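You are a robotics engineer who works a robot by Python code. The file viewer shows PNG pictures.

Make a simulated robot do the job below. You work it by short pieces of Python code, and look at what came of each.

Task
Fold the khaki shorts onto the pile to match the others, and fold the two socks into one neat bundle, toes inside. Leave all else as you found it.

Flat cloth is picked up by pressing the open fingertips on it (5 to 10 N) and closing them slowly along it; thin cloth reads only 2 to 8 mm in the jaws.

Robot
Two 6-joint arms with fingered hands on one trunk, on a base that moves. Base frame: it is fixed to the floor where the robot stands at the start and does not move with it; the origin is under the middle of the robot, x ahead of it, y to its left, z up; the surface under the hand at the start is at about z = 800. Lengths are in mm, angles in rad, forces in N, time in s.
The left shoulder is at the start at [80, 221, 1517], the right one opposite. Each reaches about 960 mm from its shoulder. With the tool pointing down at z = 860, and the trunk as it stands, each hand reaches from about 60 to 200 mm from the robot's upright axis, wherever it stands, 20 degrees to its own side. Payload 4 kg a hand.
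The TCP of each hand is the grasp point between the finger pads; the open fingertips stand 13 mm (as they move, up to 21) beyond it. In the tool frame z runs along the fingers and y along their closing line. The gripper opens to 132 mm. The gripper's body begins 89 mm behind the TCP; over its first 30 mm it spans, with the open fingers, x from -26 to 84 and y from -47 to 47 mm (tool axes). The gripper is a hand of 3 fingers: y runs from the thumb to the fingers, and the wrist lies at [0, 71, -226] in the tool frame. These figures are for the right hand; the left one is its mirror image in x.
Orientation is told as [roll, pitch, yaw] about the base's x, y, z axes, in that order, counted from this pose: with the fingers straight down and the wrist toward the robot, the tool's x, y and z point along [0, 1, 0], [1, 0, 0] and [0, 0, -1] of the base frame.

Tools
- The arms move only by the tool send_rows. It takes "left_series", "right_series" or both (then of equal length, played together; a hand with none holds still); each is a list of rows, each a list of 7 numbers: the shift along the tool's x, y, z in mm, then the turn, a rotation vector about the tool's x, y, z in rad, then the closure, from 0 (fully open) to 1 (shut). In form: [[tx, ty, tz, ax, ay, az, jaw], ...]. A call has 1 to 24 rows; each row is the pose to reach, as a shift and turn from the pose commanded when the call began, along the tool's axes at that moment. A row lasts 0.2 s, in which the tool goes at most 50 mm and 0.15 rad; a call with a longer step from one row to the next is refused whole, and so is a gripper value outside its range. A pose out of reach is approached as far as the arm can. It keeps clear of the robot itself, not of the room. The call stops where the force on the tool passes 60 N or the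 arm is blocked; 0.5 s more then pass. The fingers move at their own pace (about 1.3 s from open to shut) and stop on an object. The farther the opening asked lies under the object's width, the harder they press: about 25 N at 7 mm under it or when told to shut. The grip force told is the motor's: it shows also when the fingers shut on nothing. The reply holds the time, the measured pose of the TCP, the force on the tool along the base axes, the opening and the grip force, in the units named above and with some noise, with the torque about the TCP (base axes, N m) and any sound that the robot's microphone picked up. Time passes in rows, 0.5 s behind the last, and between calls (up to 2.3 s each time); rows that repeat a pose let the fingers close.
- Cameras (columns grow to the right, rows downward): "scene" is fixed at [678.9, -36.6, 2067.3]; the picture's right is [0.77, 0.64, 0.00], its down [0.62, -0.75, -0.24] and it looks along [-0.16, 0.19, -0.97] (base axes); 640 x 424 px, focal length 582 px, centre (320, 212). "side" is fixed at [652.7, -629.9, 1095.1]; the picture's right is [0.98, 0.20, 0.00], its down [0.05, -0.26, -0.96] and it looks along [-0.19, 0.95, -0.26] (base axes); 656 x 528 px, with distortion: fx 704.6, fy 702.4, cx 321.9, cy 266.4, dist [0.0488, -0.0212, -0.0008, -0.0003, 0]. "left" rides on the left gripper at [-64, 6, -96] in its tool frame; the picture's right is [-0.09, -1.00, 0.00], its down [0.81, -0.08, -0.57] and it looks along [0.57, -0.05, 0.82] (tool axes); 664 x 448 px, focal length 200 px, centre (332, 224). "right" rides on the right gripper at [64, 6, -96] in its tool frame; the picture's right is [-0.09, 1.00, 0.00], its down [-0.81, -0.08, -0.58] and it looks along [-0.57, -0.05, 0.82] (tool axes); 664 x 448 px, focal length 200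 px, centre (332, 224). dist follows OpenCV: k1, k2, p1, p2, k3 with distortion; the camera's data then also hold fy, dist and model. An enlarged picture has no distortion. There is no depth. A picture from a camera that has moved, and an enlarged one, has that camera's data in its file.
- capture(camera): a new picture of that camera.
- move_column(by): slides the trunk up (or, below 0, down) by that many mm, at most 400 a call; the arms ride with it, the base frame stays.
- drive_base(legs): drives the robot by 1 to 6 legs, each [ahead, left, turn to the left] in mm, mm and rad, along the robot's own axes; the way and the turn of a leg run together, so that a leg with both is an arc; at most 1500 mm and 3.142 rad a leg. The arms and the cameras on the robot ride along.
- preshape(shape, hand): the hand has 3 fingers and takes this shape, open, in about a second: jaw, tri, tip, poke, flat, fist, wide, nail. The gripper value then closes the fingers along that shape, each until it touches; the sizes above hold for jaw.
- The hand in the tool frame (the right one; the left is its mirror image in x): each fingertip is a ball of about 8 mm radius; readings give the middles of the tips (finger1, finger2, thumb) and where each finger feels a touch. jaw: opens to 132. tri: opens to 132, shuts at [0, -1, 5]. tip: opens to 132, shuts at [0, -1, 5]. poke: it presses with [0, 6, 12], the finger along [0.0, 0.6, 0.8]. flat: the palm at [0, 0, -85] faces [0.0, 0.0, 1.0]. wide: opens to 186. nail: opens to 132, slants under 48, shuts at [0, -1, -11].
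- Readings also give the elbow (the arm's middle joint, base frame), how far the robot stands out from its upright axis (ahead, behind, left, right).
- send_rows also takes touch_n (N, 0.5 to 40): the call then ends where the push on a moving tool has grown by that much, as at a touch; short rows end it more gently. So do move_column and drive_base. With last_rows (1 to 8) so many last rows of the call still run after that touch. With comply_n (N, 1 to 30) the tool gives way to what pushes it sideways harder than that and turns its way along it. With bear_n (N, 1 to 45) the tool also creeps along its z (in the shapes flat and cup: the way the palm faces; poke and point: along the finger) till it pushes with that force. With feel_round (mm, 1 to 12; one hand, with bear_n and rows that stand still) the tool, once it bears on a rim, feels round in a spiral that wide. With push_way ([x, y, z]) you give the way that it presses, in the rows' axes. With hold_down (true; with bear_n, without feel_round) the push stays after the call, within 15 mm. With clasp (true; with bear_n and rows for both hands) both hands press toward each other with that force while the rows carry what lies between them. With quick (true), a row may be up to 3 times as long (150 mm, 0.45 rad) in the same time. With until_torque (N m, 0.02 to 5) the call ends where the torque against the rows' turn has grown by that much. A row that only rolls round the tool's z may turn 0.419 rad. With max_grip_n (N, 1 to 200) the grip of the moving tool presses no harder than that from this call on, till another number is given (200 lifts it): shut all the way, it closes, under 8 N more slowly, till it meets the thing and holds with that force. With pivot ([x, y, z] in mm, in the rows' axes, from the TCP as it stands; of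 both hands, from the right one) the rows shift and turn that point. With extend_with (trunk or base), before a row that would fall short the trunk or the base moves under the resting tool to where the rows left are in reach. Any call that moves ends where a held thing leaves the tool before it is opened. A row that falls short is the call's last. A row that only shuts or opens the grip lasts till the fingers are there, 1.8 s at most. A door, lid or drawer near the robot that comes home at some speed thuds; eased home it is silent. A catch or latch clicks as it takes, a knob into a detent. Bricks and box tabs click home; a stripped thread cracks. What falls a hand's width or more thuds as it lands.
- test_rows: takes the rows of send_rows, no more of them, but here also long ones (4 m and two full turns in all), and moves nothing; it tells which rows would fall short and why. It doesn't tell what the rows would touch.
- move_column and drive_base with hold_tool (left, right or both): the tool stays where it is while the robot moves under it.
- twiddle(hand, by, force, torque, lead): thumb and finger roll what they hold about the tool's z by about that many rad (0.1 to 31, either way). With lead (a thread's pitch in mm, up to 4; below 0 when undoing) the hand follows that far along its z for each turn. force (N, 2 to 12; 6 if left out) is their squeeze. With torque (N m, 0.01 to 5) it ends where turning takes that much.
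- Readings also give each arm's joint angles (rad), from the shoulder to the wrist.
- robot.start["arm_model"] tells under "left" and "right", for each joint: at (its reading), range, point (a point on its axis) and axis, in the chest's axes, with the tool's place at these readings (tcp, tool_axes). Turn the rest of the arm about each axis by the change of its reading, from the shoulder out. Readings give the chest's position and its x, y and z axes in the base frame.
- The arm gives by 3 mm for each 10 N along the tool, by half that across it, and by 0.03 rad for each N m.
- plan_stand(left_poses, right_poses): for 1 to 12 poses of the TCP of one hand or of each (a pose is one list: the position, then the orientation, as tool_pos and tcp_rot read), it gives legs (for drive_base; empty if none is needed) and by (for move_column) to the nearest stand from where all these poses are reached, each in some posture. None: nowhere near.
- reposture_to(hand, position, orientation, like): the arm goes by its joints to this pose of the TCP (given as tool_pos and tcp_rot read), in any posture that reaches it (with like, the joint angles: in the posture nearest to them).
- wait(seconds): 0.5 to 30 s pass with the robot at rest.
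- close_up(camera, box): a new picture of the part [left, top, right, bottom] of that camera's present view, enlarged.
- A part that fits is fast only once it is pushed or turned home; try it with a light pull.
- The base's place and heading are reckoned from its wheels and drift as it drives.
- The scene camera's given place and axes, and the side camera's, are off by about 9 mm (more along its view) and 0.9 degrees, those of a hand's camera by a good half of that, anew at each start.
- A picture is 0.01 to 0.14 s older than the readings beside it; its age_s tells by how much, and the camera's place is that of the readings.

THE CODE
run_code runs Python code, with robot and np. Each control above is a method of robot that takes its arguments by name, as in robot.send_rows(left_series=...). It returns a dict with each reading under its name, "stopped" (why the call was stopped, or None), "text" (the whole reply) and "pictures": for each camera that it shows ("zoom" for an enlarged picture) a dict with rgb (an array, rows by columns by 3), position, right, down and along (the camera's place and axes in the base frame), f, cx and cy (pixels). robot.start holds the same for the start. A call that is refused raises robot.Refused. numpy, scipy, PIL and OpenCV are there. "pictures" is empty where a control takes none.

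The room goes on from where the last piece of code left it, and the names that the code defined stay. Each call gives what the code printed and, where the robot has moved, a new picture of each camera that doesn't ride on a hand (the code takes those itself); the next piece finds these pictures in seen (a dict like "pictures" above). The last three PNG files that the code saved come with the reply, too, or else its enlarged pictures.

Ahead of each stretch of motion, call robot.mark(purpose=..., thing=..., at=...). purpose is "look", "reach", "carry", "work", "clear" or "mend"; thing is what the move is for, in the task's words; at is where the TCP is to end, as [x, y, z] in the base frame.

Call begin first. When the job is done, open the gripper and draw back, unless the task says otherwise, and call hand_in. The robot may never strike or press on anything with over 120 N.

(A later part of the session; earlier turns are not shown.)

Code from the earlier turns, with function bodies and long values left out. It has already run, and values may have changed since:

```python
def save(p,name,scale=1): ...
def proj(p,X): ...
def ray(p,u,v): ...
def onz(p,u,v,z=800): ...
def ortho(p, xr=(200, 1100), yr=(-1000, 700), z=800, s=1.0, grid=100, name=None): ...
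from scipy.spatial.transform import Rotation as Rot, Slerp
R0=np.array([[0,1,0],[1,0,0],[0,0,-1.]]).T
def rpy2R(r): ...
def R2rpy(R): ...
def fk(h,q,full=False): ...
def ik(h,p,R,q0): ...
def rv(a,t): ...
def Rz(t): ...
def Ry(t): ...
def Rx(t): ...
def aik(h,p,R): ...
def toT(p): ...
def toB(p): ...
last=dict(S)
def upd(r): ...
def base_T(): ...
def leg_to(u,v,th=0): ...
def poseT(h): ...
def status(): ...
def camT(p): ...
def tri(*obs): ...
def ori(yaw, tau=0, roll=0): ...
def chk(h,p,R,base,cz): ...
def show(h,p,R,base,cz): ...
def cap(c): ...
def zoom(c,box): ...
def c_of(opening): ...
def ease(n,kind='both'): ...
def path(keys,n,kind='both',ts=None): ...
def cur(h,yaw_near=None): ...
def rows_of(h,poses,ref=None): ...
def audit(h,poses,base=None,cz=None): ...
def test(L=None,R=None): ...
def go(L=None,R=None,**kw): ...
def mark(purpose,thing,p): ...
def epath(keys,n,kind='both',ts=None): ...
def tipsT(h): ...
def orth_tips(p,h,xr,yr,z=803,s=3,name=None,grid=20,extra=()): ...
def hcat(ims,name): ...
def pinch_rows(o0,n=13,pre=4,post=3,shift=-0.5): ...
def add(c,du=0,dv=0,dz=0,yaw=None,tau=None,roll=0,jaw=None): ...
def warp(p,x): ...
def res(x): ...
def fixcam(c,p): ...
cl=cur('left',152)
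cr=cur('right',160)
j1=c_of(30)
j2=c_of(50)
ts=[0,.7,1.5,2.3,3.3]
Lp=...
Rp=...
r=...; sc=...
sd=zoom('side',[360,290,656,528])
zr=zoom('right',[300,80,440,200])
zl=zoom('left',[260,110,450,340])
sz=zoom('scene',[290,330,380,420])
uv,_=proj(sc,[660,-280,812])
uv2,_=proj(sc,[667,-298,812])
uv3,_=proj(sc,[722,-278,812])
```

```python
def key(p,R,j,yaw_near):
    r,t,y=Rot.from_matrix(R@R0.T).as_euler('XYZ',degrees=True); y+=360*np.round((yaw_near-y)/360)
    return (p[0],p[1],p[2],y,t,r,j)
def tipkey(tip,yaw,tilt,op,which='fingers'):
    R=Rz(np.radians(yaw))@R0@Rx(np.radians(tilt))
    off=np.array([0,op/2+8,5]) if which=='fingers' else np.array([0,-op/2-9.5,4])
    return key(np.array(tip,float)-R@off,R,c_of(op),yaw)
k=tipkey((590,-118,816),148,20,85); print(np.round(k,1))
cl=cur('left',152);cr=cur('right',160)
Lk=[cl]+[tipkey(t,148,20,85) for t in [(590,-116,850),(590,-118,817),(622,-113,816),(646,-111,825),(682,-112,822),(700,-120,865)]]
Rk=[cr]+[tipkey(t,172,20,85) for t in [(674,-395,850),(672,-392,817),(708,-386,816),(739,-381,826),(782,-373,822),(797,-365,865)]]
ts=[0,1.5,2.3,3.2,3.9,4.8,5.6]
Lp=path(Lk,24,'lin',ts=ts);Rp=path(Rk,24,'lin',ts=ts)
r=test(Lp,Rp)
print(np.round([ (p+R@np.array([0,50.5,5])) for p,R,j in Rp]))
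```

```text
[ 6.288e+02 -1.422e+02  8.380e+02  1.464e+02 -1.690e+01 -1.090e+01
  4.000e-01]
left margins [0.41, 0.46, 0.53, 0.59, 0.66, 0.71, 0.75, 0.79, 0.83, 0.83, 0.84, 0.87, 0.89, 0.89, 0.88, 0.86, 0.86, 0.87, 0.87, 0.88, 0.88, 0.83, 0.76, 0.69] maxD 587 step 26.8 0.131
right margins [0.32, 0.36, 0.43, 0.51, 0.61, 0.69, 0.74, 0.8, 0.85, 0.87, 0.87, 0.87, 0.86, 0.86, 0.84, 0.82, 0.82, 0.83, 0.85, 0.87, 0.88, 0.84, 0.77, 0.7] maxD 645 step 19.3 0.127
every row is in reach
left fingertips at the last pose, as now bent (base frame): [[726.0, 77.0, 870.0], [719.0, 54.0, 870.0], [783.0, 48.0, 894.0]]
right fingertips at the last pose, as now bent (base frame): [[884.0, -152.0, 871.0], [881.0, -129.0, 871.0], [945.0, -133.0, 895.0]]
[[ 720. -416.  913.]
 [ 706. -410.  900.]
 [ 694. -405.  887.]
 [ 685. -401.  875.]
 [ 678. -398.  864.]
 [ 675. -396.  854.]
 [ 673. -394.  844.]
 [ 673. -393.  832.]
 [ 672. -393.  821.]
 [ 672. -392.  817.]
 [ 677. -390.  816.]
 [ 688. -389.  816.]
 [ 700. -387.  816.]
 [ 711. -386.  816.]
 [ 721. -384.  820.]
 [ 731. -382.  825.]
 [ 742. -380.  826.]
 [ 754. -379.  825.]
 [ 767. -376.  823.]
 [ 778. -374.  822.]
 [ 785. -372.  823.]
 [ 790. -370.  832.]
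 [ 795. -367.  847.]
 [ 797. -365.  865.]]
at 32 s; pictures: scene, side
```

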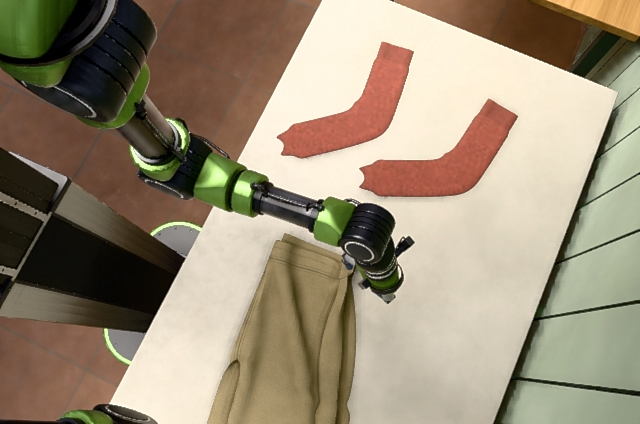

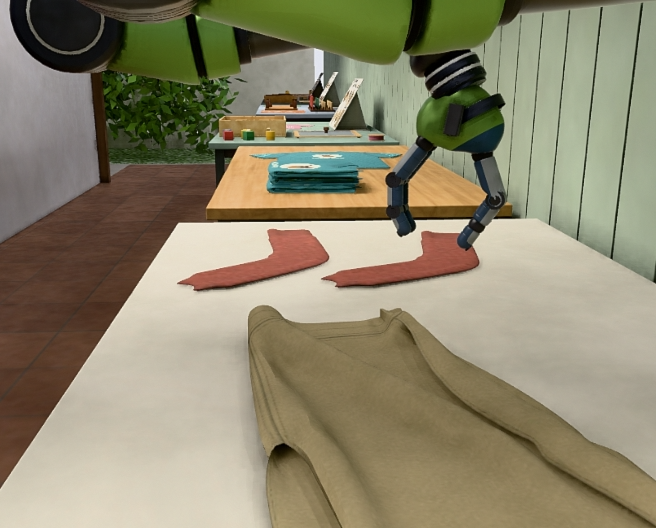

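```python
mark('mend','khaki shorts',Rp[12][0])
r=go(Lp[:13],Rp[:13]); print(last['left_fingertips'],last['right_fingertips'],np.round(tipsT('left')),np.round(tipsT('right')))
Lrest,Rrest=Lp[13:],Rp[13:]
sd=zoom('side',[360,260,656,528]); save(sd,'z.png',1.8)
zr=zoom('right',[300,130,500,290]); save(zr,'z2.png',1.5)
zl=zoom('left',[160,130,380,290]); save(zl,'z3.png',1.5)
```

```text
t 35.4 stopped None base [ 1.96120e+02 -2.44932e+02  8.00000e-03] chest z 1516.9
left [ 652.9 -135.8  836.7] rpy [  0.3  19.7 148.1] F [0.0, 0.6, 0.1] open 85.9 grip 0.0 q [-0.154, -0.269, 0.0, 1.597, 0.86, -0.473, 2.128]
right [ 747.5 -394.5  838.3] rpy [ -0.3  20.2 171.9] F [0.2, -0.5, -0.5] open 85.2 grip 0.1 q [-0.258, -0.065, 0.0, 1.407, -0.841, -0.468, -2.145]
[[-11.9, 50.6, 4.9], [11.5, 49.8, 5.2], [0.3, -51.6, 5.8]] [[12.0, 50.8, 4.8], [-12.6, 49.4, 5.0], [0.1, -51.8, 3.9]] [[ 620. -101.  815.]
 [ 608. -122.  815.]
 [ 696. -163.  849.]] [[ 700. -400.  816.]
 [ 705. -376.  817.]
 [ 797. -402.  853.]]
at 36 s; pictures: scene, side, z.png, z2.png, z3.png
```

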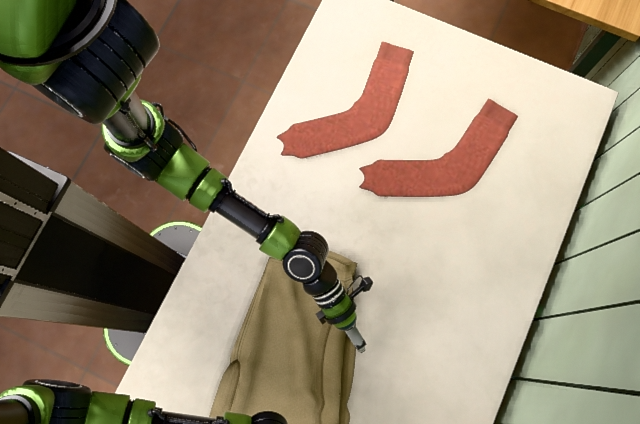

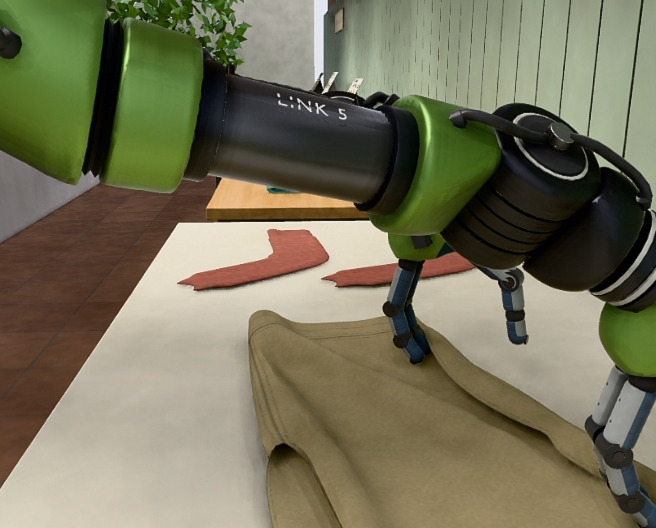

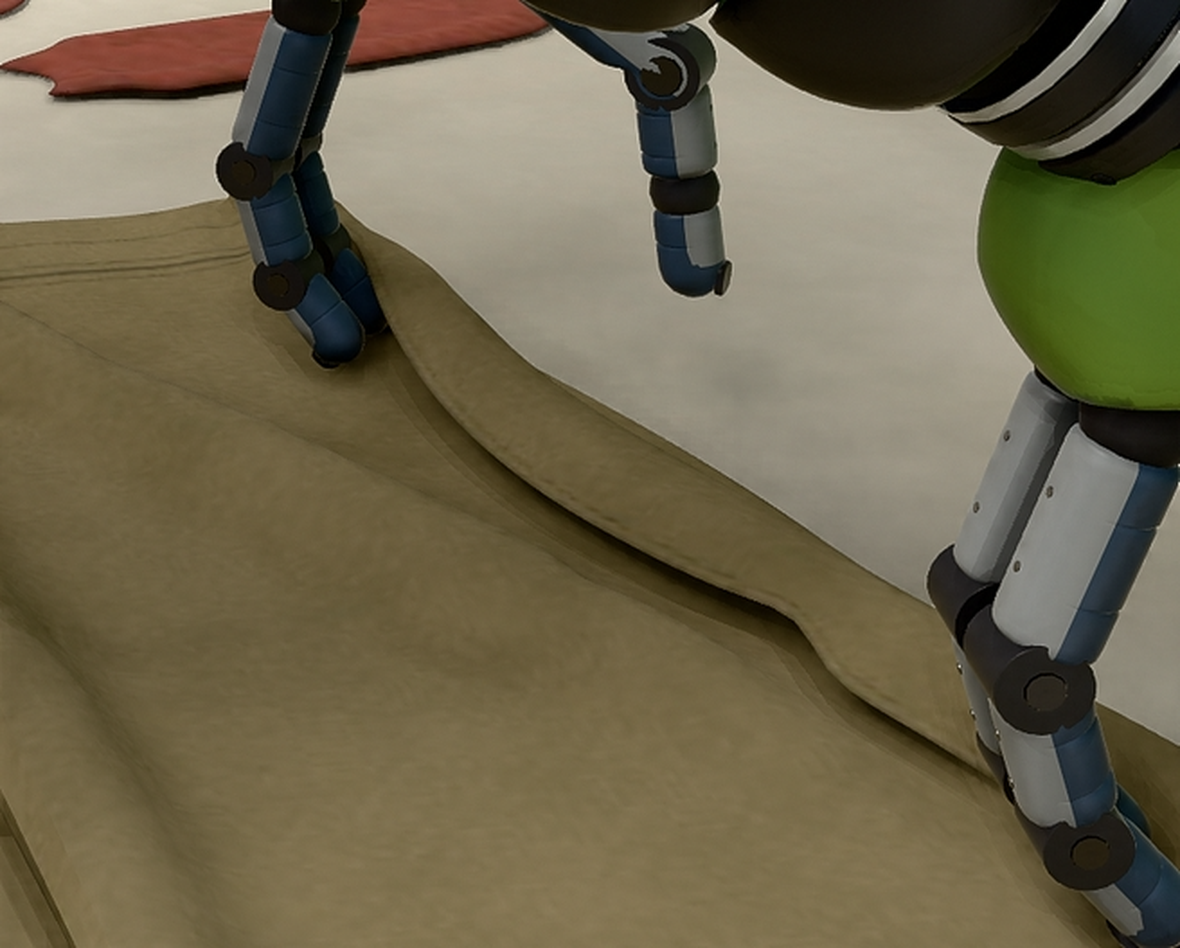

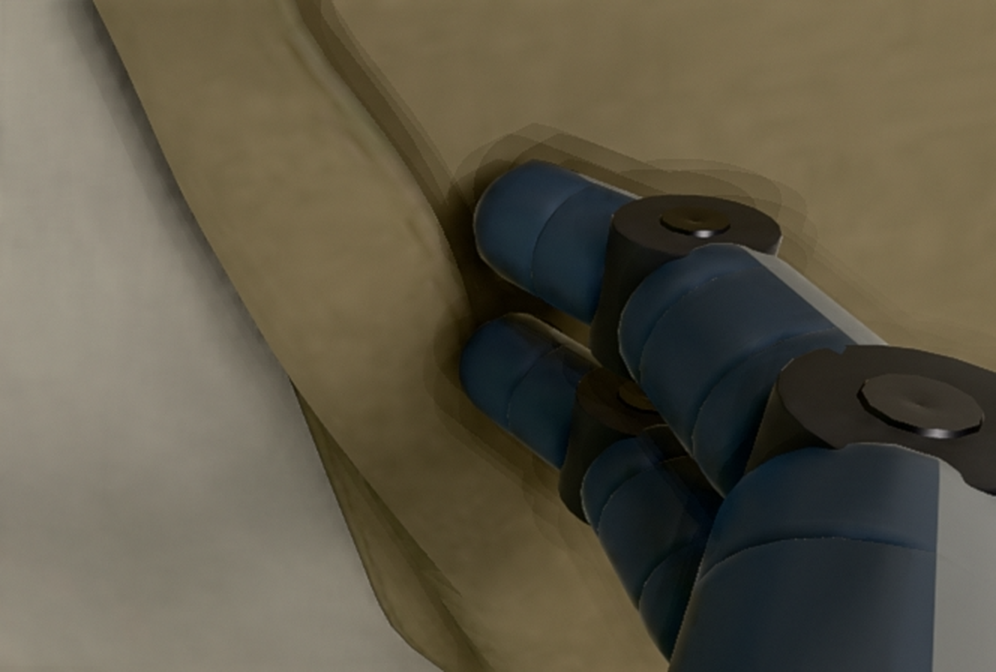

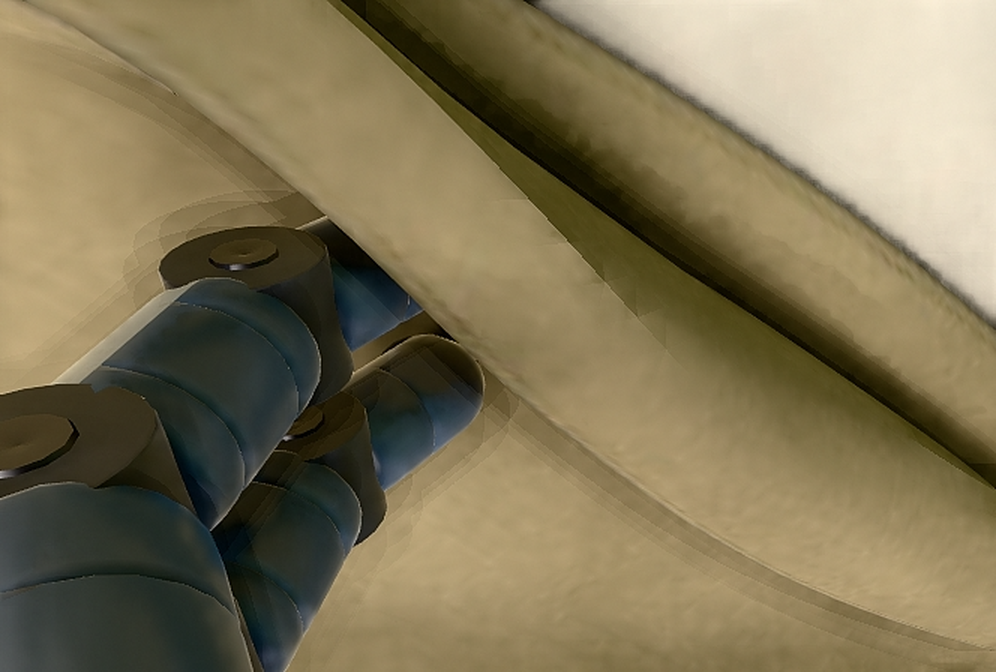

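```python
cl=cur('left',152);cr=cur('right',170)
Lk=[cl]+[tipkey(t,148,20,85) for t in [(622,-112,815),(634,-112,818),(652,-114,826),(690,-122,821),(706,-130,865)]]
Rk=[cr]+[tipkey(t,172,20,85) for t in [(701,-414,815),(724,-413,815.5),(748,-406,825),(786,-388,821),(798,-378,865)]]
ts=[0,.8,1.5,2.2,3.2,4.0]
Lp=path(Lk,17,'lin',ts=ts);Rp=path(Rk,17,'lin',ts=ts)
mark('mend','khaki shorts',Rp[-1][0])
r=go(Lp,Rp)
pl=cap('left');pr=cap('right'); save(pl,'l.png',1.5); save(pr,'r.png',1.5)
sc=zoom('scene',[140,200,440,424])
a=ortho(sc,xr=(360,820),yr=(-520,60),z=812,s=1.4,grid=50); b=ortho(pr,xr=(360,820),yr=(-520,60),z=808,s=1.4,grid=50); hcat([a,b],'o1.png')
```

```text
t 39.8 stopped None base [ 1.96120e+02 -2.44932e+02  8.00000e-03] chest z 1517.9
left [ 745.3 -155.3  889.9] rpy [ -0.2  20.1 147.9] F [0.3, 0.5, -0.5] open 86.2 grip 0.0 q [-0.169, -0.063, 0.0, 1.56, 0.648, -0.581, 2.37]
right [ 841.5 -382.9  885.3] rpy [  0.2  19.9 172.2] F [-0.2, 0.1, -0.6] open 84.9 grip 0.0 q [-0.227, 0.164, 0.0, 1.286, -0.667, -0.532, -2.356]
at 40 s; pictures: scene, side, l.png, r.png, o1.png
```

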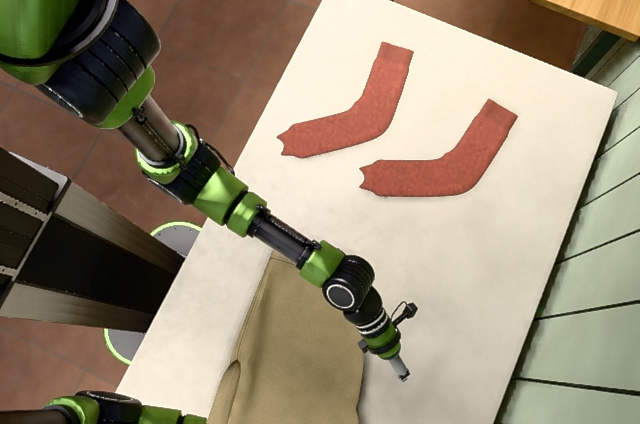

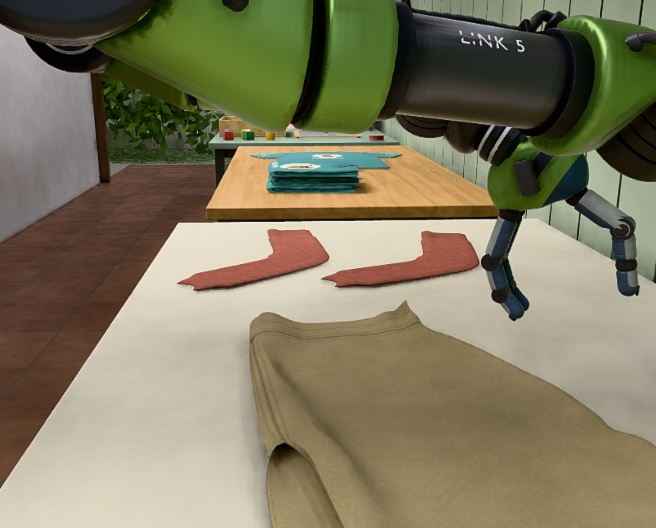

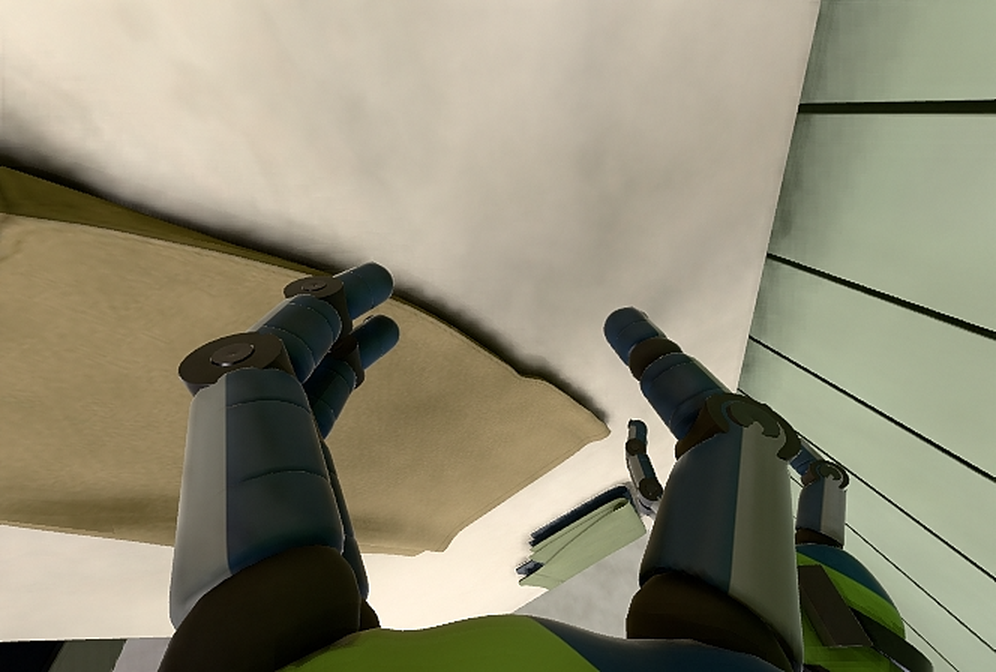

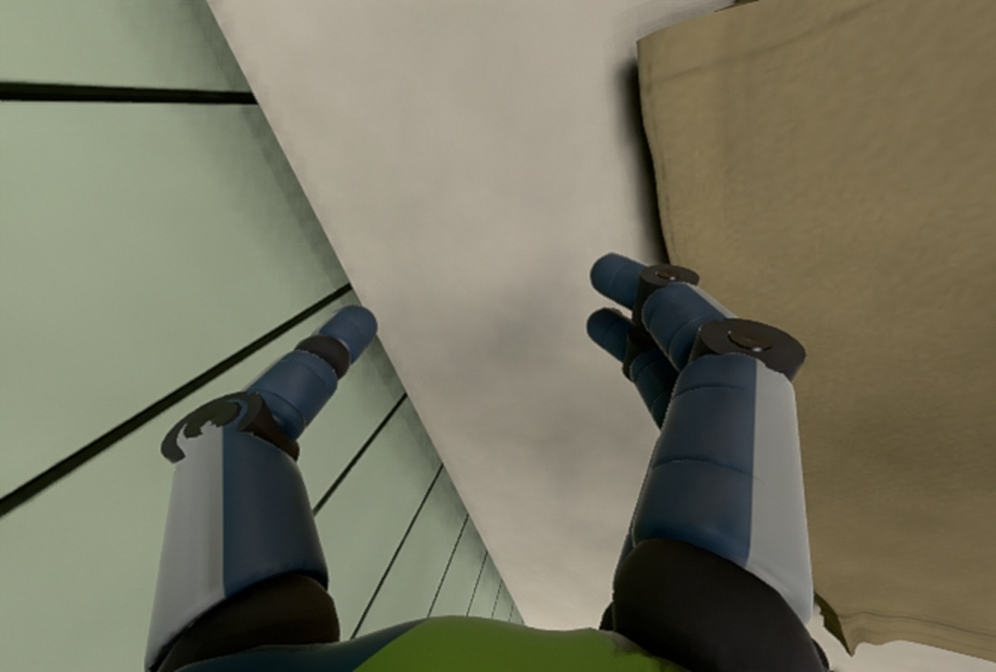

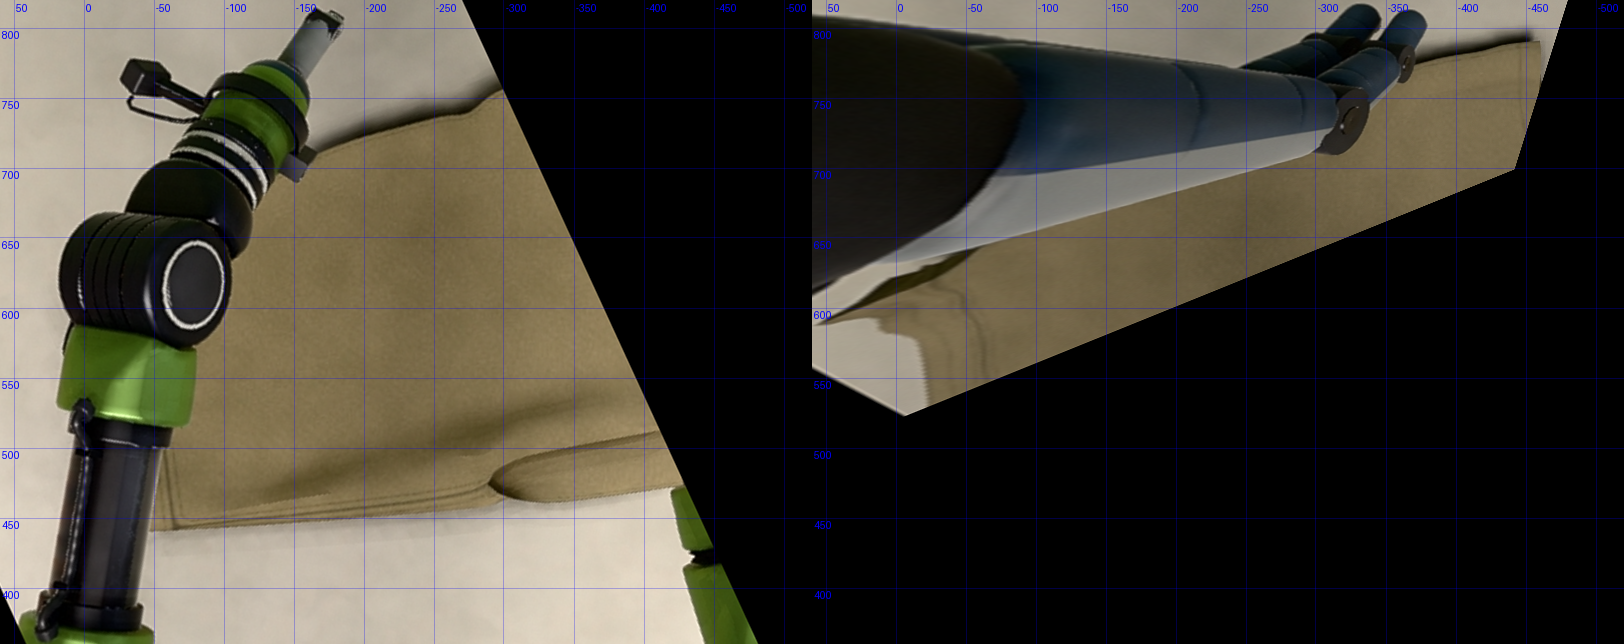

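```python
def seg_d(a,b,c,d):
    t=np.linspace(0,1,15)[:,None]; P1=a+(b-a)*t; P2=c+(d-c)*t
    return np.linalg.norm(P1[:,None]-P2[None],axis=2).min()
def caps(h,p,R,base,cz):
    o=chk(h,p,R,base,cz)
    if o is None: return None
    _,_,pts=fk(h,o[0],True); W=(Rz(base[2])@pts.T).T+[base[0]+3,base[1],cz]
    sx=1 if h=='right' else -1; p=np.array(p,float)
    return [(W[3],W[5],52),(W[5],W[5],72),(W[5],p+R@[0,0,-125],52),(p+R@[0,0,-110],p+R@[0,0,-105],50),(p+R@[sx*40,6,-105],p+R@[sx*72,6,-104],20),(p+R@[0,45,-80],p+R@[0,45,0],26),(p+R@[0,-45,-80],p+R@[0,-45,0],14)]
def clear(pL,RL,pR,RR,base,cz):
    a=caps('left',pL,RL,base,cz);b=caps('right',pR,RR,base,cz)
    if a is None or b is None: return -999
    return min(seg_d(x[0],x[1],y[0],y[1])-x[2]-y[2] for x in a for y in b)
def clears(L,R,base=None,cz=None):
    base=base or base_T(); cz=cz or last['chest position'][2]
    print('clear',[int(clear(a[0],a[1],b[0],b[1],base,cz)) for a,b in zip(L,R)])
b0=(196,-245,0);b1=(196,-620,0)
def ev(n,L,R,base,cz):
    RL=ori(*L[3:6]);RR=ori(*R[3:6])
    print(n,'| L',show('left',L[:3],RL,base,cz),'| R',show('right',R[:3],RR,base,cz),'| clr %d'%clear(L[:3],RL,R[:3],RR,base,cz))
ev('pinch',(688,-253,818,94,0,0),(512,-265,818,-86,0,0),b0,1517)
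ev('lift',(688,-253,1000,94,0,0),(512,-265,1000,-86,0,0),b0,1587)
ev('lift',(688,-253,1060,94,0,0),(512,-265,1060,-86,0,0),b0,1587)
for t in (-10,-25,-40): ev('mid %d'%t,(640,-290,1085,115,0,0),(516,-414,1085,-41,t,t*-.7),b0,1587)
for t in (-30,-45,-55): ev('carry %d'%t,(505,-711,1085,135,-10,0),(505,-887,1085,10,t,0),b1,1587)
for t in (-20,-30,-40): ev('half %d'%t,(620,-711,965,138,-5,0),(620,-887,965,12,t,0),b1,1587)
for t in (0,-10,-20): ev('end %d'%t,(722,-711,865,138,0,0),(722,-887,865,15,t,0),b1,1587)
```

```text
pinch | L m0.89 D646 q[-0.37  0.21  1.13  0.7  -1.12  1.76] | R m0.85 D548 q[-0.49 -0.24  1.63  0.69 -1.16  1.78] | clr 34
lift | L m0.62 D569 q[-0.37  0.15  1.54  0.63 -1.39  1.99] | R m0.58 D455 q[-0.49 -0.28  1.99  0.64 -1.41  1.99] | clr 34
lift | L m0.48 D532 q[-0.37  0.17  1.69  0.62 -1.53  2.09] | R m0.42 D409 q[-0.49 -0.26  2.15  0.63 -1.56  2.09] | clr 34
mid -10 | L m0.42 D480 q[-0.54  0.06  1.9   0.38 -1.37  2.58] | R m-0.27 D378 q[ 0.09 -0.3   2.25  0.7  -2.28  0.94] | clr 54
mid -25 | L m0.42 D480 q[-0.54  0.06  1.9   0.38 -1.37  2.58] | R m-0.07 D363 q[ 0.3  -0.47  2.3   0.77 -2.08  0.6 ] | clr 92
mid -40 | L m0.42 D480 q[-0.54  0.06  1.9   0.38 -1.37  2.58] | R m0.06 D378 q[ 0.56 -0.6   2.25  0.91 -1.94  0.26] | clr 127
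carry -30 | L m0.11 D415 q[-1.07 -0.19  2.13 -0.32 -1.17 -2.9 ] | R m-0.02 D327 q[ 0.19 -0.52  2.41 -0.16 -2.03 -0.39] | clr 42
carry -45 | L m0.11 D415 q[-1.07 -0.19  2.13 -0.32 -1.17 -2.9 ] | R m0.13 D319 q[ 0.27 -0.72  2.44 -0.08 -1.6  -0.41] | clr 54
carry -55 | L m0.11 D415 q[-1.07 -0.19  2.13 -0.32 -1.17 -2.9 ] | R m0.16 D329 q[ 0.37 -0.82  2.41 -0.01 -1.29 -0.49] | clr 65
half -20 | L m-0.09 D554 q[-0.77  0.    1.6  -0.09 -0.84 -3.1 ] | R m0.04 D512 q[ 0.09 -0.12  1.77 -0.18 -1.97 -0.32] | clr 40
half -30 | L m-0.09 D554 q[-0.77  0.    1.6  -0.09 -0.84 -3.1 ] | R m0.23 D491 q[ 0.11 -0.23  1.86 -0.15 -1.77 -0.3 ] | clr 47
half -40 | L m-0.09 D554 q[-0.77  0.    1.6  -0.09 -0.84 -3.1 ] | R m0.46 D479 q[ 0.12 -0.33  1.9  -0.13 -1.54 -0.28] | clr 56
end 0 | L m0.14 D688 q[-0.59  0.37  0.82  0.19 -0.51  2.86] | R m0.32 D717 q[ 0.05  0.61  0.41 -0.2  -1.69 -0.27] | clr 35
end -10 | L m0.14 D688 q[-0.59  0.37  0.82  0.19 -0.51  2.86] | R m0.29 D683 q[ 0.06  0.36  0.86 -0.2  -1.72 -0.28] | clr 39
end -20 | L m0.14 D688 q[-0.59  0.37  0.82  0.19 -0.51  2.86] | R m0.39 D654 q[ 0.06  0.22  1.08 -0.19 -1.62 -0.27] | clr 45
at 40 s; pictures: none, as the robot has not moved
```

```python
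for bb in [(196,-245,0),(196,-150,0),(120,-245,0),(196,-245,-.3)]:
  print(bb)
  for yl,yr_ in [(-86,-86),(-75,-75),(-100,-100),(-70,-95),(-75,-86)]:
    ev('pinch %d %d'%(yl,yr_),(692,-253,818,yl,0,0),(505,-266,818,yr_,0,0),bb,1517)
print()
for t in (0,-15,-25): ev('lift %d'%t,(692,-253,1000,-80,t,0),(505,-266,1000,-80,t,0),b0,1587)
for t in (-15,-25,-35): ev('mid %d'%t,(640,-290,1085,-45,t,t),(508,-422,1085,-45,t,t),b0,1587)
for t in (-30,-45,-55): ev('carry %d'%t,(505,-705,1085,-5,t,0),(505,-892,1085,5,t,0),b1,1587)
for t in (-20,-30,-40): ev('half %d'%t,(620,-705,965,-5,t,0),(620,-892,965,5,t,0),b1,1587)
for t in (-10,-20): ev('end %d'%t,(722,-705,865,-5,t,0),(722,-892,865,5,t,0),b1,1587)
```

```text
(196, -245, 0)
pinch -86 -86 | L m0.35 D702 q[-0.62  0.51  0.67 -0.52 -1.65 -0.8 ] | R m0.86 D545 q[-0.5  -0.26  1.64  0.69 -1.15  1.78] | clr 3
pinch -75 -75 | L m0.32 D709 q[-0.6   0.57  0.57 -0.44 -1.69 -0.64] | R m0.72 D551 q[-0.48 -0.23  1.61  0.71 -1.29  1.62] | clr 13
pinch -100 -100 | L m0.43 D691 q[-0.63  0.44  0.78 -0.61 -1.58 -1.  ] | R m0.86 D538 q[-0.54 -0.3   1.67  0.63 -0.98  2.03] | clr 12
pinch -70 -95 | L m0.31 D712 q[-0.59  0.6   0.52 -0.39 -1.7  -0.57] | R m0.87 D540 q[-0.52 -0.28  1.66  0.66 -1.04  1.93] | clr 10
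pinch -75 -86 | L m0.32 D709 q[-0.6   0.57  0.57 -0.44 -1.69 -0.64] | R m0.86 D545 q[-0.5  -0.26  1.64  0.69 -1.15  1.78] | clr 7
(196, -150, 0)
pinch -86 -86 | L far | R m0.64 D530 q[-0.14 -0.34  1.7   0.71 -1.37  1.49] | clr -999
pinch -75 -75 | L far | R m0.51 D536 q[-0.15 -0.3   1.68  0.69 -1.49  1.35] | clr -999
pinch -100 -100 | L far | R m0.77 D523 q[-0.16 -0.38  1.73  0.71 -1.19  1.68] | clr -999
pinch -70 -95 | L far | R m0.75 D525 q[-0.15 -0.36  1.72  0.72 -1.25  1.61] | clr -999
pinch -75 -86 | L far | R m0.64 D530 q[-0.14 -0.34  1.7   0.71 -1.37  1.49] | clr -999
(120, -245, 0)
pinch -86 -86 | L far | R m0.78 D582 q[-0.39 -0.08  1.48  0.7  -1.23  1.71] | clr -999
pinch -75 -75 | L far | R m0.65 D589 q[-0.38 -0.04  1.44  0.71 -1.36  1.55] | clr -999
pinch -100 -100 | L far | R m0.94 D573 q[-0.42 -0.12  1.52  0.66 -1.06  1.93] | clr -999
pinch -70 -95 | L far | R m0.88 D576 q[-0.41 -0.11  1.5   0.68 -1.12  1.85] | clr -999
pinch -75 -86 | L far | R m0.78 D582 q[-0.39 -0.08  1.48  0.7  -1.23  1.71] | clr -999
(196, -245, -0.3)
pinch -86 -86 | L m0.21 D653 q[-0.34  0.24  1.09 -0.53 -1.79 -0.86] | R m0.80 D581 q[-0.74 -0.08  1.48  0.7  -1.2   1.74] | clr 3
pinch -75 -75 | L m0.15 D659 q[-0.31  0.27  1.04 -0.44 -1.86 -0.7 ] | R m0.68 D588 q[-0.73 -0.05  1.44  0.71 -1.33  1.58] | clr 5
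pinch -100 -100 | L m0.32 D643 q[-0.36  0.2   1.15 -0.61 -1.69 -1.05] | R m0.97 D572 q[-0.76 -0.12  1.52  0.64 -1.04  1.97] | clr 9
pinch -70 -95 | L m0.12 D662 q[-0.3   0.29  1.03 -0.4  -1.89 -0.63] | R m0.91 D575 q[-0.75 -0.11  1.51  0.67 -1.1   1.89] | clr 10
pinch -75 -86 | L m0.15 D659 q[-0.31  0.27  1.04 -0.44 -1.86 -0.7 ] | R m0.80 D581 q[-0.74 -0.08  1.48  0.7  -1.2   1.74] | clr 7

lift 0 | L m-0.05 D636 q[-0.61  0.4   1.19 -0.54 -2.06 -0.93] | R m0.53 D455 q[-0.49 -0.28  1.99  0.66 -1.48  1.9 ] | clr -5
lift -15 | L m0.05 D601 q[-0.68  0.26  1.38 -0.64 -1.96 -0.78] | R m0.49 D430 q[-0.61 -0.42  2.08  0.52 -1.19  1.84] | clr 3
lift -25 | L m0.13 D586 q[-0.73  0.18  1.46 -0.71 -1.88 -0.65] | R m0.47 D425 q[-0.72 -0.5   2.09  0.41 -0.97  1.84] | clr 7
mid -15 | L m-0.28 D512 q[-0.62  0.19  1.77 -0.05 -2.29 -0.16] | R m-0.13 D352 q[-0.24 -0.37  2.33  0.32 -2.13  1.14] | clr 3
mid -25 | L m-0.05 D472 q[-0.6   0.04  1.93  0.02 -2.06 -0.09] | R m0.04 D345 q[-0.47 -0.45  2.36  0.08 -1.97  1.2 ] | clr 5
mid -35 | L m0.23 D447 q[-0.59 -0.1   2.02  0.08 -1.78 -0.01] | R m0.15 D355 q[-0.71 -0.51  2.33 -0.15 -1.86  1.28] | clr 11
carry -30 | L m-0.11 D451 q[-1.05 -0.02  2.    0.14 -2.12  1.04] | R m-0.04 D328 q[ 0.25 -0.51  2.41 -0.11 -2.05 -0.36] | clr 2
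carry -45 | L m0.06 D445 q[-1.2  -0.1   2.03 -0.11 -1.95  1.09] | R m0.13 D320 q[ 0.35 -0.7   2.44 -0.02 -1.63 -0.42] | clr 2
carry -55 | L m0.17 D452 q[-1.3  -0.14  2.   -0.28 -1.83  1.16] | R m0.16 D330 q[ 0.48 -0.81  2.41  0.07 -1.34 -0.54] | clr 2
half -20 | L m0.12 D599 q[-0.75  0.21  1.39  0.2  -1.89  0.71] | R m0.02 D513 q[ 0.13 -0.12  1.77 -0.11 -1.99 -0.24] | clr 2
half -30 | L m0.24 D581 q[-0.81  0.13  1.48  0.09 -1.77  0.75] | R m0.22 D492 q[ 0.15 -0.22  1.85 -0.08 -1.79 -0.24] | clr 2
half -40 | L m0.38 D571 q[-0.88  0.06  1.53 -0.04 -1.63  0.82] | R m0.44 D480 q[ 0.17 -0.32  1.9  -0.05 -1.56 -0.24] | clr 2
end -10 | L far | R m0.27 D685 q[ 0.09  0.37  0.85 -0.1  -1.74 -0.17] | clr -999
end -20 | L far | R m0.37 D655 q[ 0.1   0.23  1.07 -0.09 -1.64 -0.17] | clr -999
at 40 s; pictures: none, as the robot has not moved
```

```python
def maxyaw(p,tau,roll,base,cz):
    best=None
    for yaw in range(100,186,2):
        R=Ry(np.radians(tau))@Rx(np.radians(roll))@Rz(np.radians(yaw))@R0
        o=chk('left',p,R,base,cz)
        if o is None or o[1]<0.06 or o[0][6]<0: 
            if best is not None: break
            continue
        best=yaw
    return best
for base,cz in [((196,-620,0),1587),((120,-620,0),1530),((60,-620,0),1480),((196,-700,0),1587),((120,-700,0),1530)]:
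  print(base,cz)
  for p in [(505,-711,1085),(620,-711,965),(722,-711,865)]:
    print(p,[[maxyaw(p,t,r,base,cz) for r in (0,-15,-30)] for t in (-15,0,15,30)])
```

```text
(196, -620, 0) 1587
(505, -711, 1085) [[112, 120, 132], [116, 122, 130], [116, 120, 126], [114, 116, 120]]
(620, -711, 965) [[124, 136, 152], [130, 138, 148], [132, 136, 144], [132, 134, 138]]
(722, -711, 865) [[132, 150, 174], [140, 150, 166], [144, 152, 162], [None, None, None]]
(120, -620, 0) 1530
(505, -711, 1085) [[122, 128, 138], [122, 126, 132], [118, 120, 124], [114, 114, 116]]
(620, -711, 965) [[132, 140, 154], [134, 140, 148], [134, 138, 142], [134, 134, 136]]
(722, -711, 865) [[138, 152, 172], [142, 152, 164], [None, 156, 164], [None, None, None]]
(60, -620, 0) 1480
(505, -711, 1085) [[128, 132, 138], [126, 126, 130], [120, 120, 122], [114, 112, 114]]
(620, -711, 965) [[136, 144, 154], [136, 140, 146], [136, 138, 140], [136, 136, 136]]
(722, -711, 865) [[142, 154, 170], [144, 154, 164], [None, None, None], [None, None, None]]
(196, -700, 0) 1587
(505, -711, 1085) [[120, 130, 148], [124, 132, 144], [124, 130, 138], [122, 124, 128]]
(620, -711, 965) [[134, 146, 164], [138, 146, 158], [138, 144, 150], [138, 140, 144]]
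(722, -711, 865) [[142, 160, 180], [146, 158, 172], [148, 156, 166], [None, None, None]]
(120, -700, 0) 1530
(505, -711, 1085) [[130, 138, 150], [130, 134, 142], [128, 128, 132], [122, 120, 122]]
(620, -711, 965) [[140, 150, 162], [142, 148, 156], [142, 144, 148], [140, 140, 142]]
(722, -711, 865) [[146, 160, 178], [148, 158, 170], [152, 158, 164], [None, None, None]]
at 40 s; pictures: none, as the robot has not moved
```

```python
def oriab(yaw,al,be): return Rz(np.radians(yaw))@R0@Rx(np.radians(al))@Ry(np.radians(be))
def best_tilt(h,p,yaw,base,cz,mg=.13):
    c=[]
    for al in range(-70,21,5):
        for be in range(-30,31,5):
            o=chk(h,p,oriab(yaw,al,be),base,cz)
            if o is not None and o[1]>mg and o[2]<712: c.append((.15*al*al+be*be,al,be,round(o[1],2),int(o[2])))
    return min(c)[1:] if c else None
for C,phi,z,base,cz in [((592,-258),4,818,b0,1517),((592,-258),4,890,b0,1587),((592,-262),8,960,b0,1587),((585,-275),18,1020,b0,1587),((570,-310),38,1065,b0,1587),((545,-365),65,1085,b0,1587),((520,-420),90,1085,b0,1587),((620,-795),90,975,b1,1587),((722,-795),90,865,b1,1540)]:
    d=104.5*np.array([np.cos(np.radians(phi)),np.sin(np.radians(phi))])
    pL=np.r_[C+d,z];pR=np.r_[C-d,z]
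    a=best_tilt('left',pL,phi-90,base,cz);b=best_tilt('right',pR,phi-90,base,cz)
    print(phi,z,a,b,None if a is None or b is None else int(clear(pL,oriab(phi-90,*a[:2]),pR,oriab(phi-90,*b[:2]),base,cz)))
c1=c_of(72)
cl=cur('left',150);cr=cur('right',170)
Lk=[cl,(700,-120,915,90,-20,0,c1),(670,-110,925,10,-30,0,c1),(680,-170,905,-50,-15,0,c1),(697,-251,865,-86,0,0,c1)]
Rk=[cr,(760,-420,915,110,-20,0,c1),(630,-440,925,20,-32,0,c1),(520,-370,905,-45,-15,0,c1),(488,-266,865,-86,0,0,c1)]
Lp=epath(Lk,36,'lin');Rp=epath(Rk,36,'lin')
audit('left',Lp);audit('right',Rp);clears(Lp,Rp)
```

```text
4 818 (0, 0, np.float64(0.36), 704) (0, 0, np.float64(0.86), 538) 24
4 890 (0, 0, np.float64(0.35), 702) (0, 0, np.float64(0.85), 536) 24
8 960 (-10, 0, np.float64(0.15), 632) (0, 0, np.float64(0.65), 475) 27
18 1020 (-30, 5, np.float64(0.16), 535) (0, 0, np.float64(0.34), 424) 36
38 1065 (-40, 5, np.float64(0.14), 462) (-20, 5, np.float64(0.13), 356) 35
65 1085 (-45, 0, np.float64(0.17), 415) (-40, 0, np.float64(0.13), 322) 25
90 1085 (-45, -5, np.float64(0.18), 422) (-40, 0, np.float64(0.16), 329) 35
90 975 (-20, -5, np.float64(0.13), 573) (-30, 0, np.float64(0.18), 485) 36
90 865 (-15, 0, np.float64(0.37), 698) (-15, 0, np.float64(0.14), 637) 25
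left margins [0.78, 0.91, 0.94, 0.92, 0.9, 0.88, 0.86, 0.78, 0.7, 0.62, 0.55, 0.49, 0.44, 0.39, 0.34, 0.3, 0.27, 0.23, 0.2, 0.18, 0.15, 0.12, 0.09, 0.06, 0.03, 0.0, -0.02, -0.03, -0.03, -0.03, -0.02, 0.01, 0.04, 0.08, 0.13, 0.19] maxD 675 step 19.0 0.118
right margins [0.82, 0.96, 1.08, 1.13, 1.03, 0.94, 0.84, 0.75, 0.66, 0.57, 0.5, 0.43, 0.37, 0.32, 0.28, 0.25, 0.22, 0.2, 0.19, 0.17, 0.17, 0.15, 0.14, 0.12, 0.12, 0.11, 0.13, 0.15, 0.19, 0.24, 0.3, 0.38, 0.48, 0.58, 0.68, 0.73] maxD 615 step 22.9 0.128
clear [116, 117, 117, 118, 119, 121, 123, 124, 126, 129, 133, 137, 142, 148, 155, 157, 160, 165, 171, 172, 165, 158, 149, 139, 129, 119, 109, 99, 90, 81, 71, 59, 46, 34, 26, 16]
at 40 s; pictures: none, as the robot has not moved
```

```python
Lk=[cl,(710,-120,910,90,-20,0,c1),(700,-115,905,10,-32,-5,c1),(700,-180,890,-50,-22,-12,c1),(697,-251,858,-86,0,0,c1)]
Rk=[cr,(760,-420,915,110,-20,0,c1),(630,-440,920,20,-34,0,c1),(520,-370,900,-45,-17,0,c1),(486,-266,858,-86,0,0,c1)]
Lp=epath(Lk,36,'lin');Rp=epath(Rk,36,'lin')
audit('left',Lp);audit('right',Rp);clears(Lp,Rp)
r=test(Lp[:22],Rp[:22])
if 'fall short' not in r['text']:
    mark('reach','khaki shorts',Rp[-1][0])
    r=go(Lp[:22],Rp[:22]); Lrest,Rrest=Lp[22:],Rp[22:]
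    pl2=cap('left');pr2=cap('right'); save(pl2,'l.png',1.5); save(pr2,'r.png',2)
    uv,_=proj(pr2,[630,-800,825]); print(uv)
    pz2=zoom('right',[uv[0]-90,min(uv[1]+61,448)-122,uv[0]+90,min(uv[1]+61,448)]); save(pz2,'z.png',2)
```

```text
left margins [0.78, 0.9, 0.95, 0.93, 0.91, 0.9, 0.86, 0.78, 0.71, 0.64, 0.57, 0.52, 0.47, 0.43, 0.39, 0.36, 0.34, 0.31, 0.29, 0.27, 0.25, 0.24, 0.22, 0.21, 0.2, 0.19, 0.19, 0.19, 0.2, 0.2, 0.2, 0.19, 0.19, 0.19, 0.2, 0.22] maxD 680 step 12.7 0.118
right margins [0.82, 0.96, 1.08, 1.12, 1.03, 0.93, 0.84, 0.75, 0.66, 0.57, 0.5, 0.44, 0.39, 0.34, 0.3, 0.28, 0.26, 0.24, 0.23, 0.23, 0.22, 0.21, 0.2, 0.18, 0.18, 0.18, 0.19, 0.21, 0.24, 0.29, 0.36, 0.43, 0.52, 0.61, 0.7, 0.75] maxD 614 step 22.8 0.129
clear [116, 117, 118, 119, 121, 123, 125, 126, 128, 131, 134, 139, 145, 153, 161, 168, 172, 178, 185, 184, 178, 171, 162, 153, 142, 132, 121, 111, 102, 93, 83, 70, 56, 42, 31, 19]
left margins [0.78, 0.9, 0.95, 0.93, 0.91, 0.9, 0.86, 0.78, 0.71, 0.64, 0.57, 0.52, 0.47, 0.43, 0.39, 0.36, 0.34, 0.31, 0.29, 0.27, 0.25, 0.24] maxD 560 step 7.9 0.118
right margins [0.82, 0.96, 1.08, 1.12, 1.03, 0.93, 0.84, 0.75, 0.66, 0.57, 0.5, 0.44, 0.39, 0.34, 0.3, 0.28, 0.26, 0.24, 0.23, 0.23, 0.22, 0.21] maxD 614 step 12.5 0.129
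every row is in reach
left fingertips at the last pose, as now bent (base frame): [[754.0, 74.0, 925.0], [747.0, 97.0, 923.0], [669.0, 57.0, 870.0]]
right fingertips at the last pose, as now bent (base frame): [[745.0, -229.0, 941.0], [755.0, -251.0, 944.0], [674.0, -281.0, 888.0]]
t 44.7 stopped None base [ 1.96120e+02 -2.44932e+02  8.00000e-03] chest z 1516.9
left [ 700.1 -118.6  901.6] rpy [ -7.  -31.6   3.9] F [-0.1, -0.4, 0.2] open 72.2 grip 0.0 q [-0.201, -0.023, 0.0, 1.67, 0.134, -1.765, 0.211]
right [ 616.8 -440.3  918.1] rpy [ -7.3 -32.8  13.6] F [-0.1, -0.2, 0.5] open 71.9 grip 0.0 q [-0.136, -0.284, 0.0, 1.963, -0.112, -1.796, -0.038]
[288.51874483 346.07257522]
at 45 s; pictures: scene, side, l.png, r.png, z.png
```

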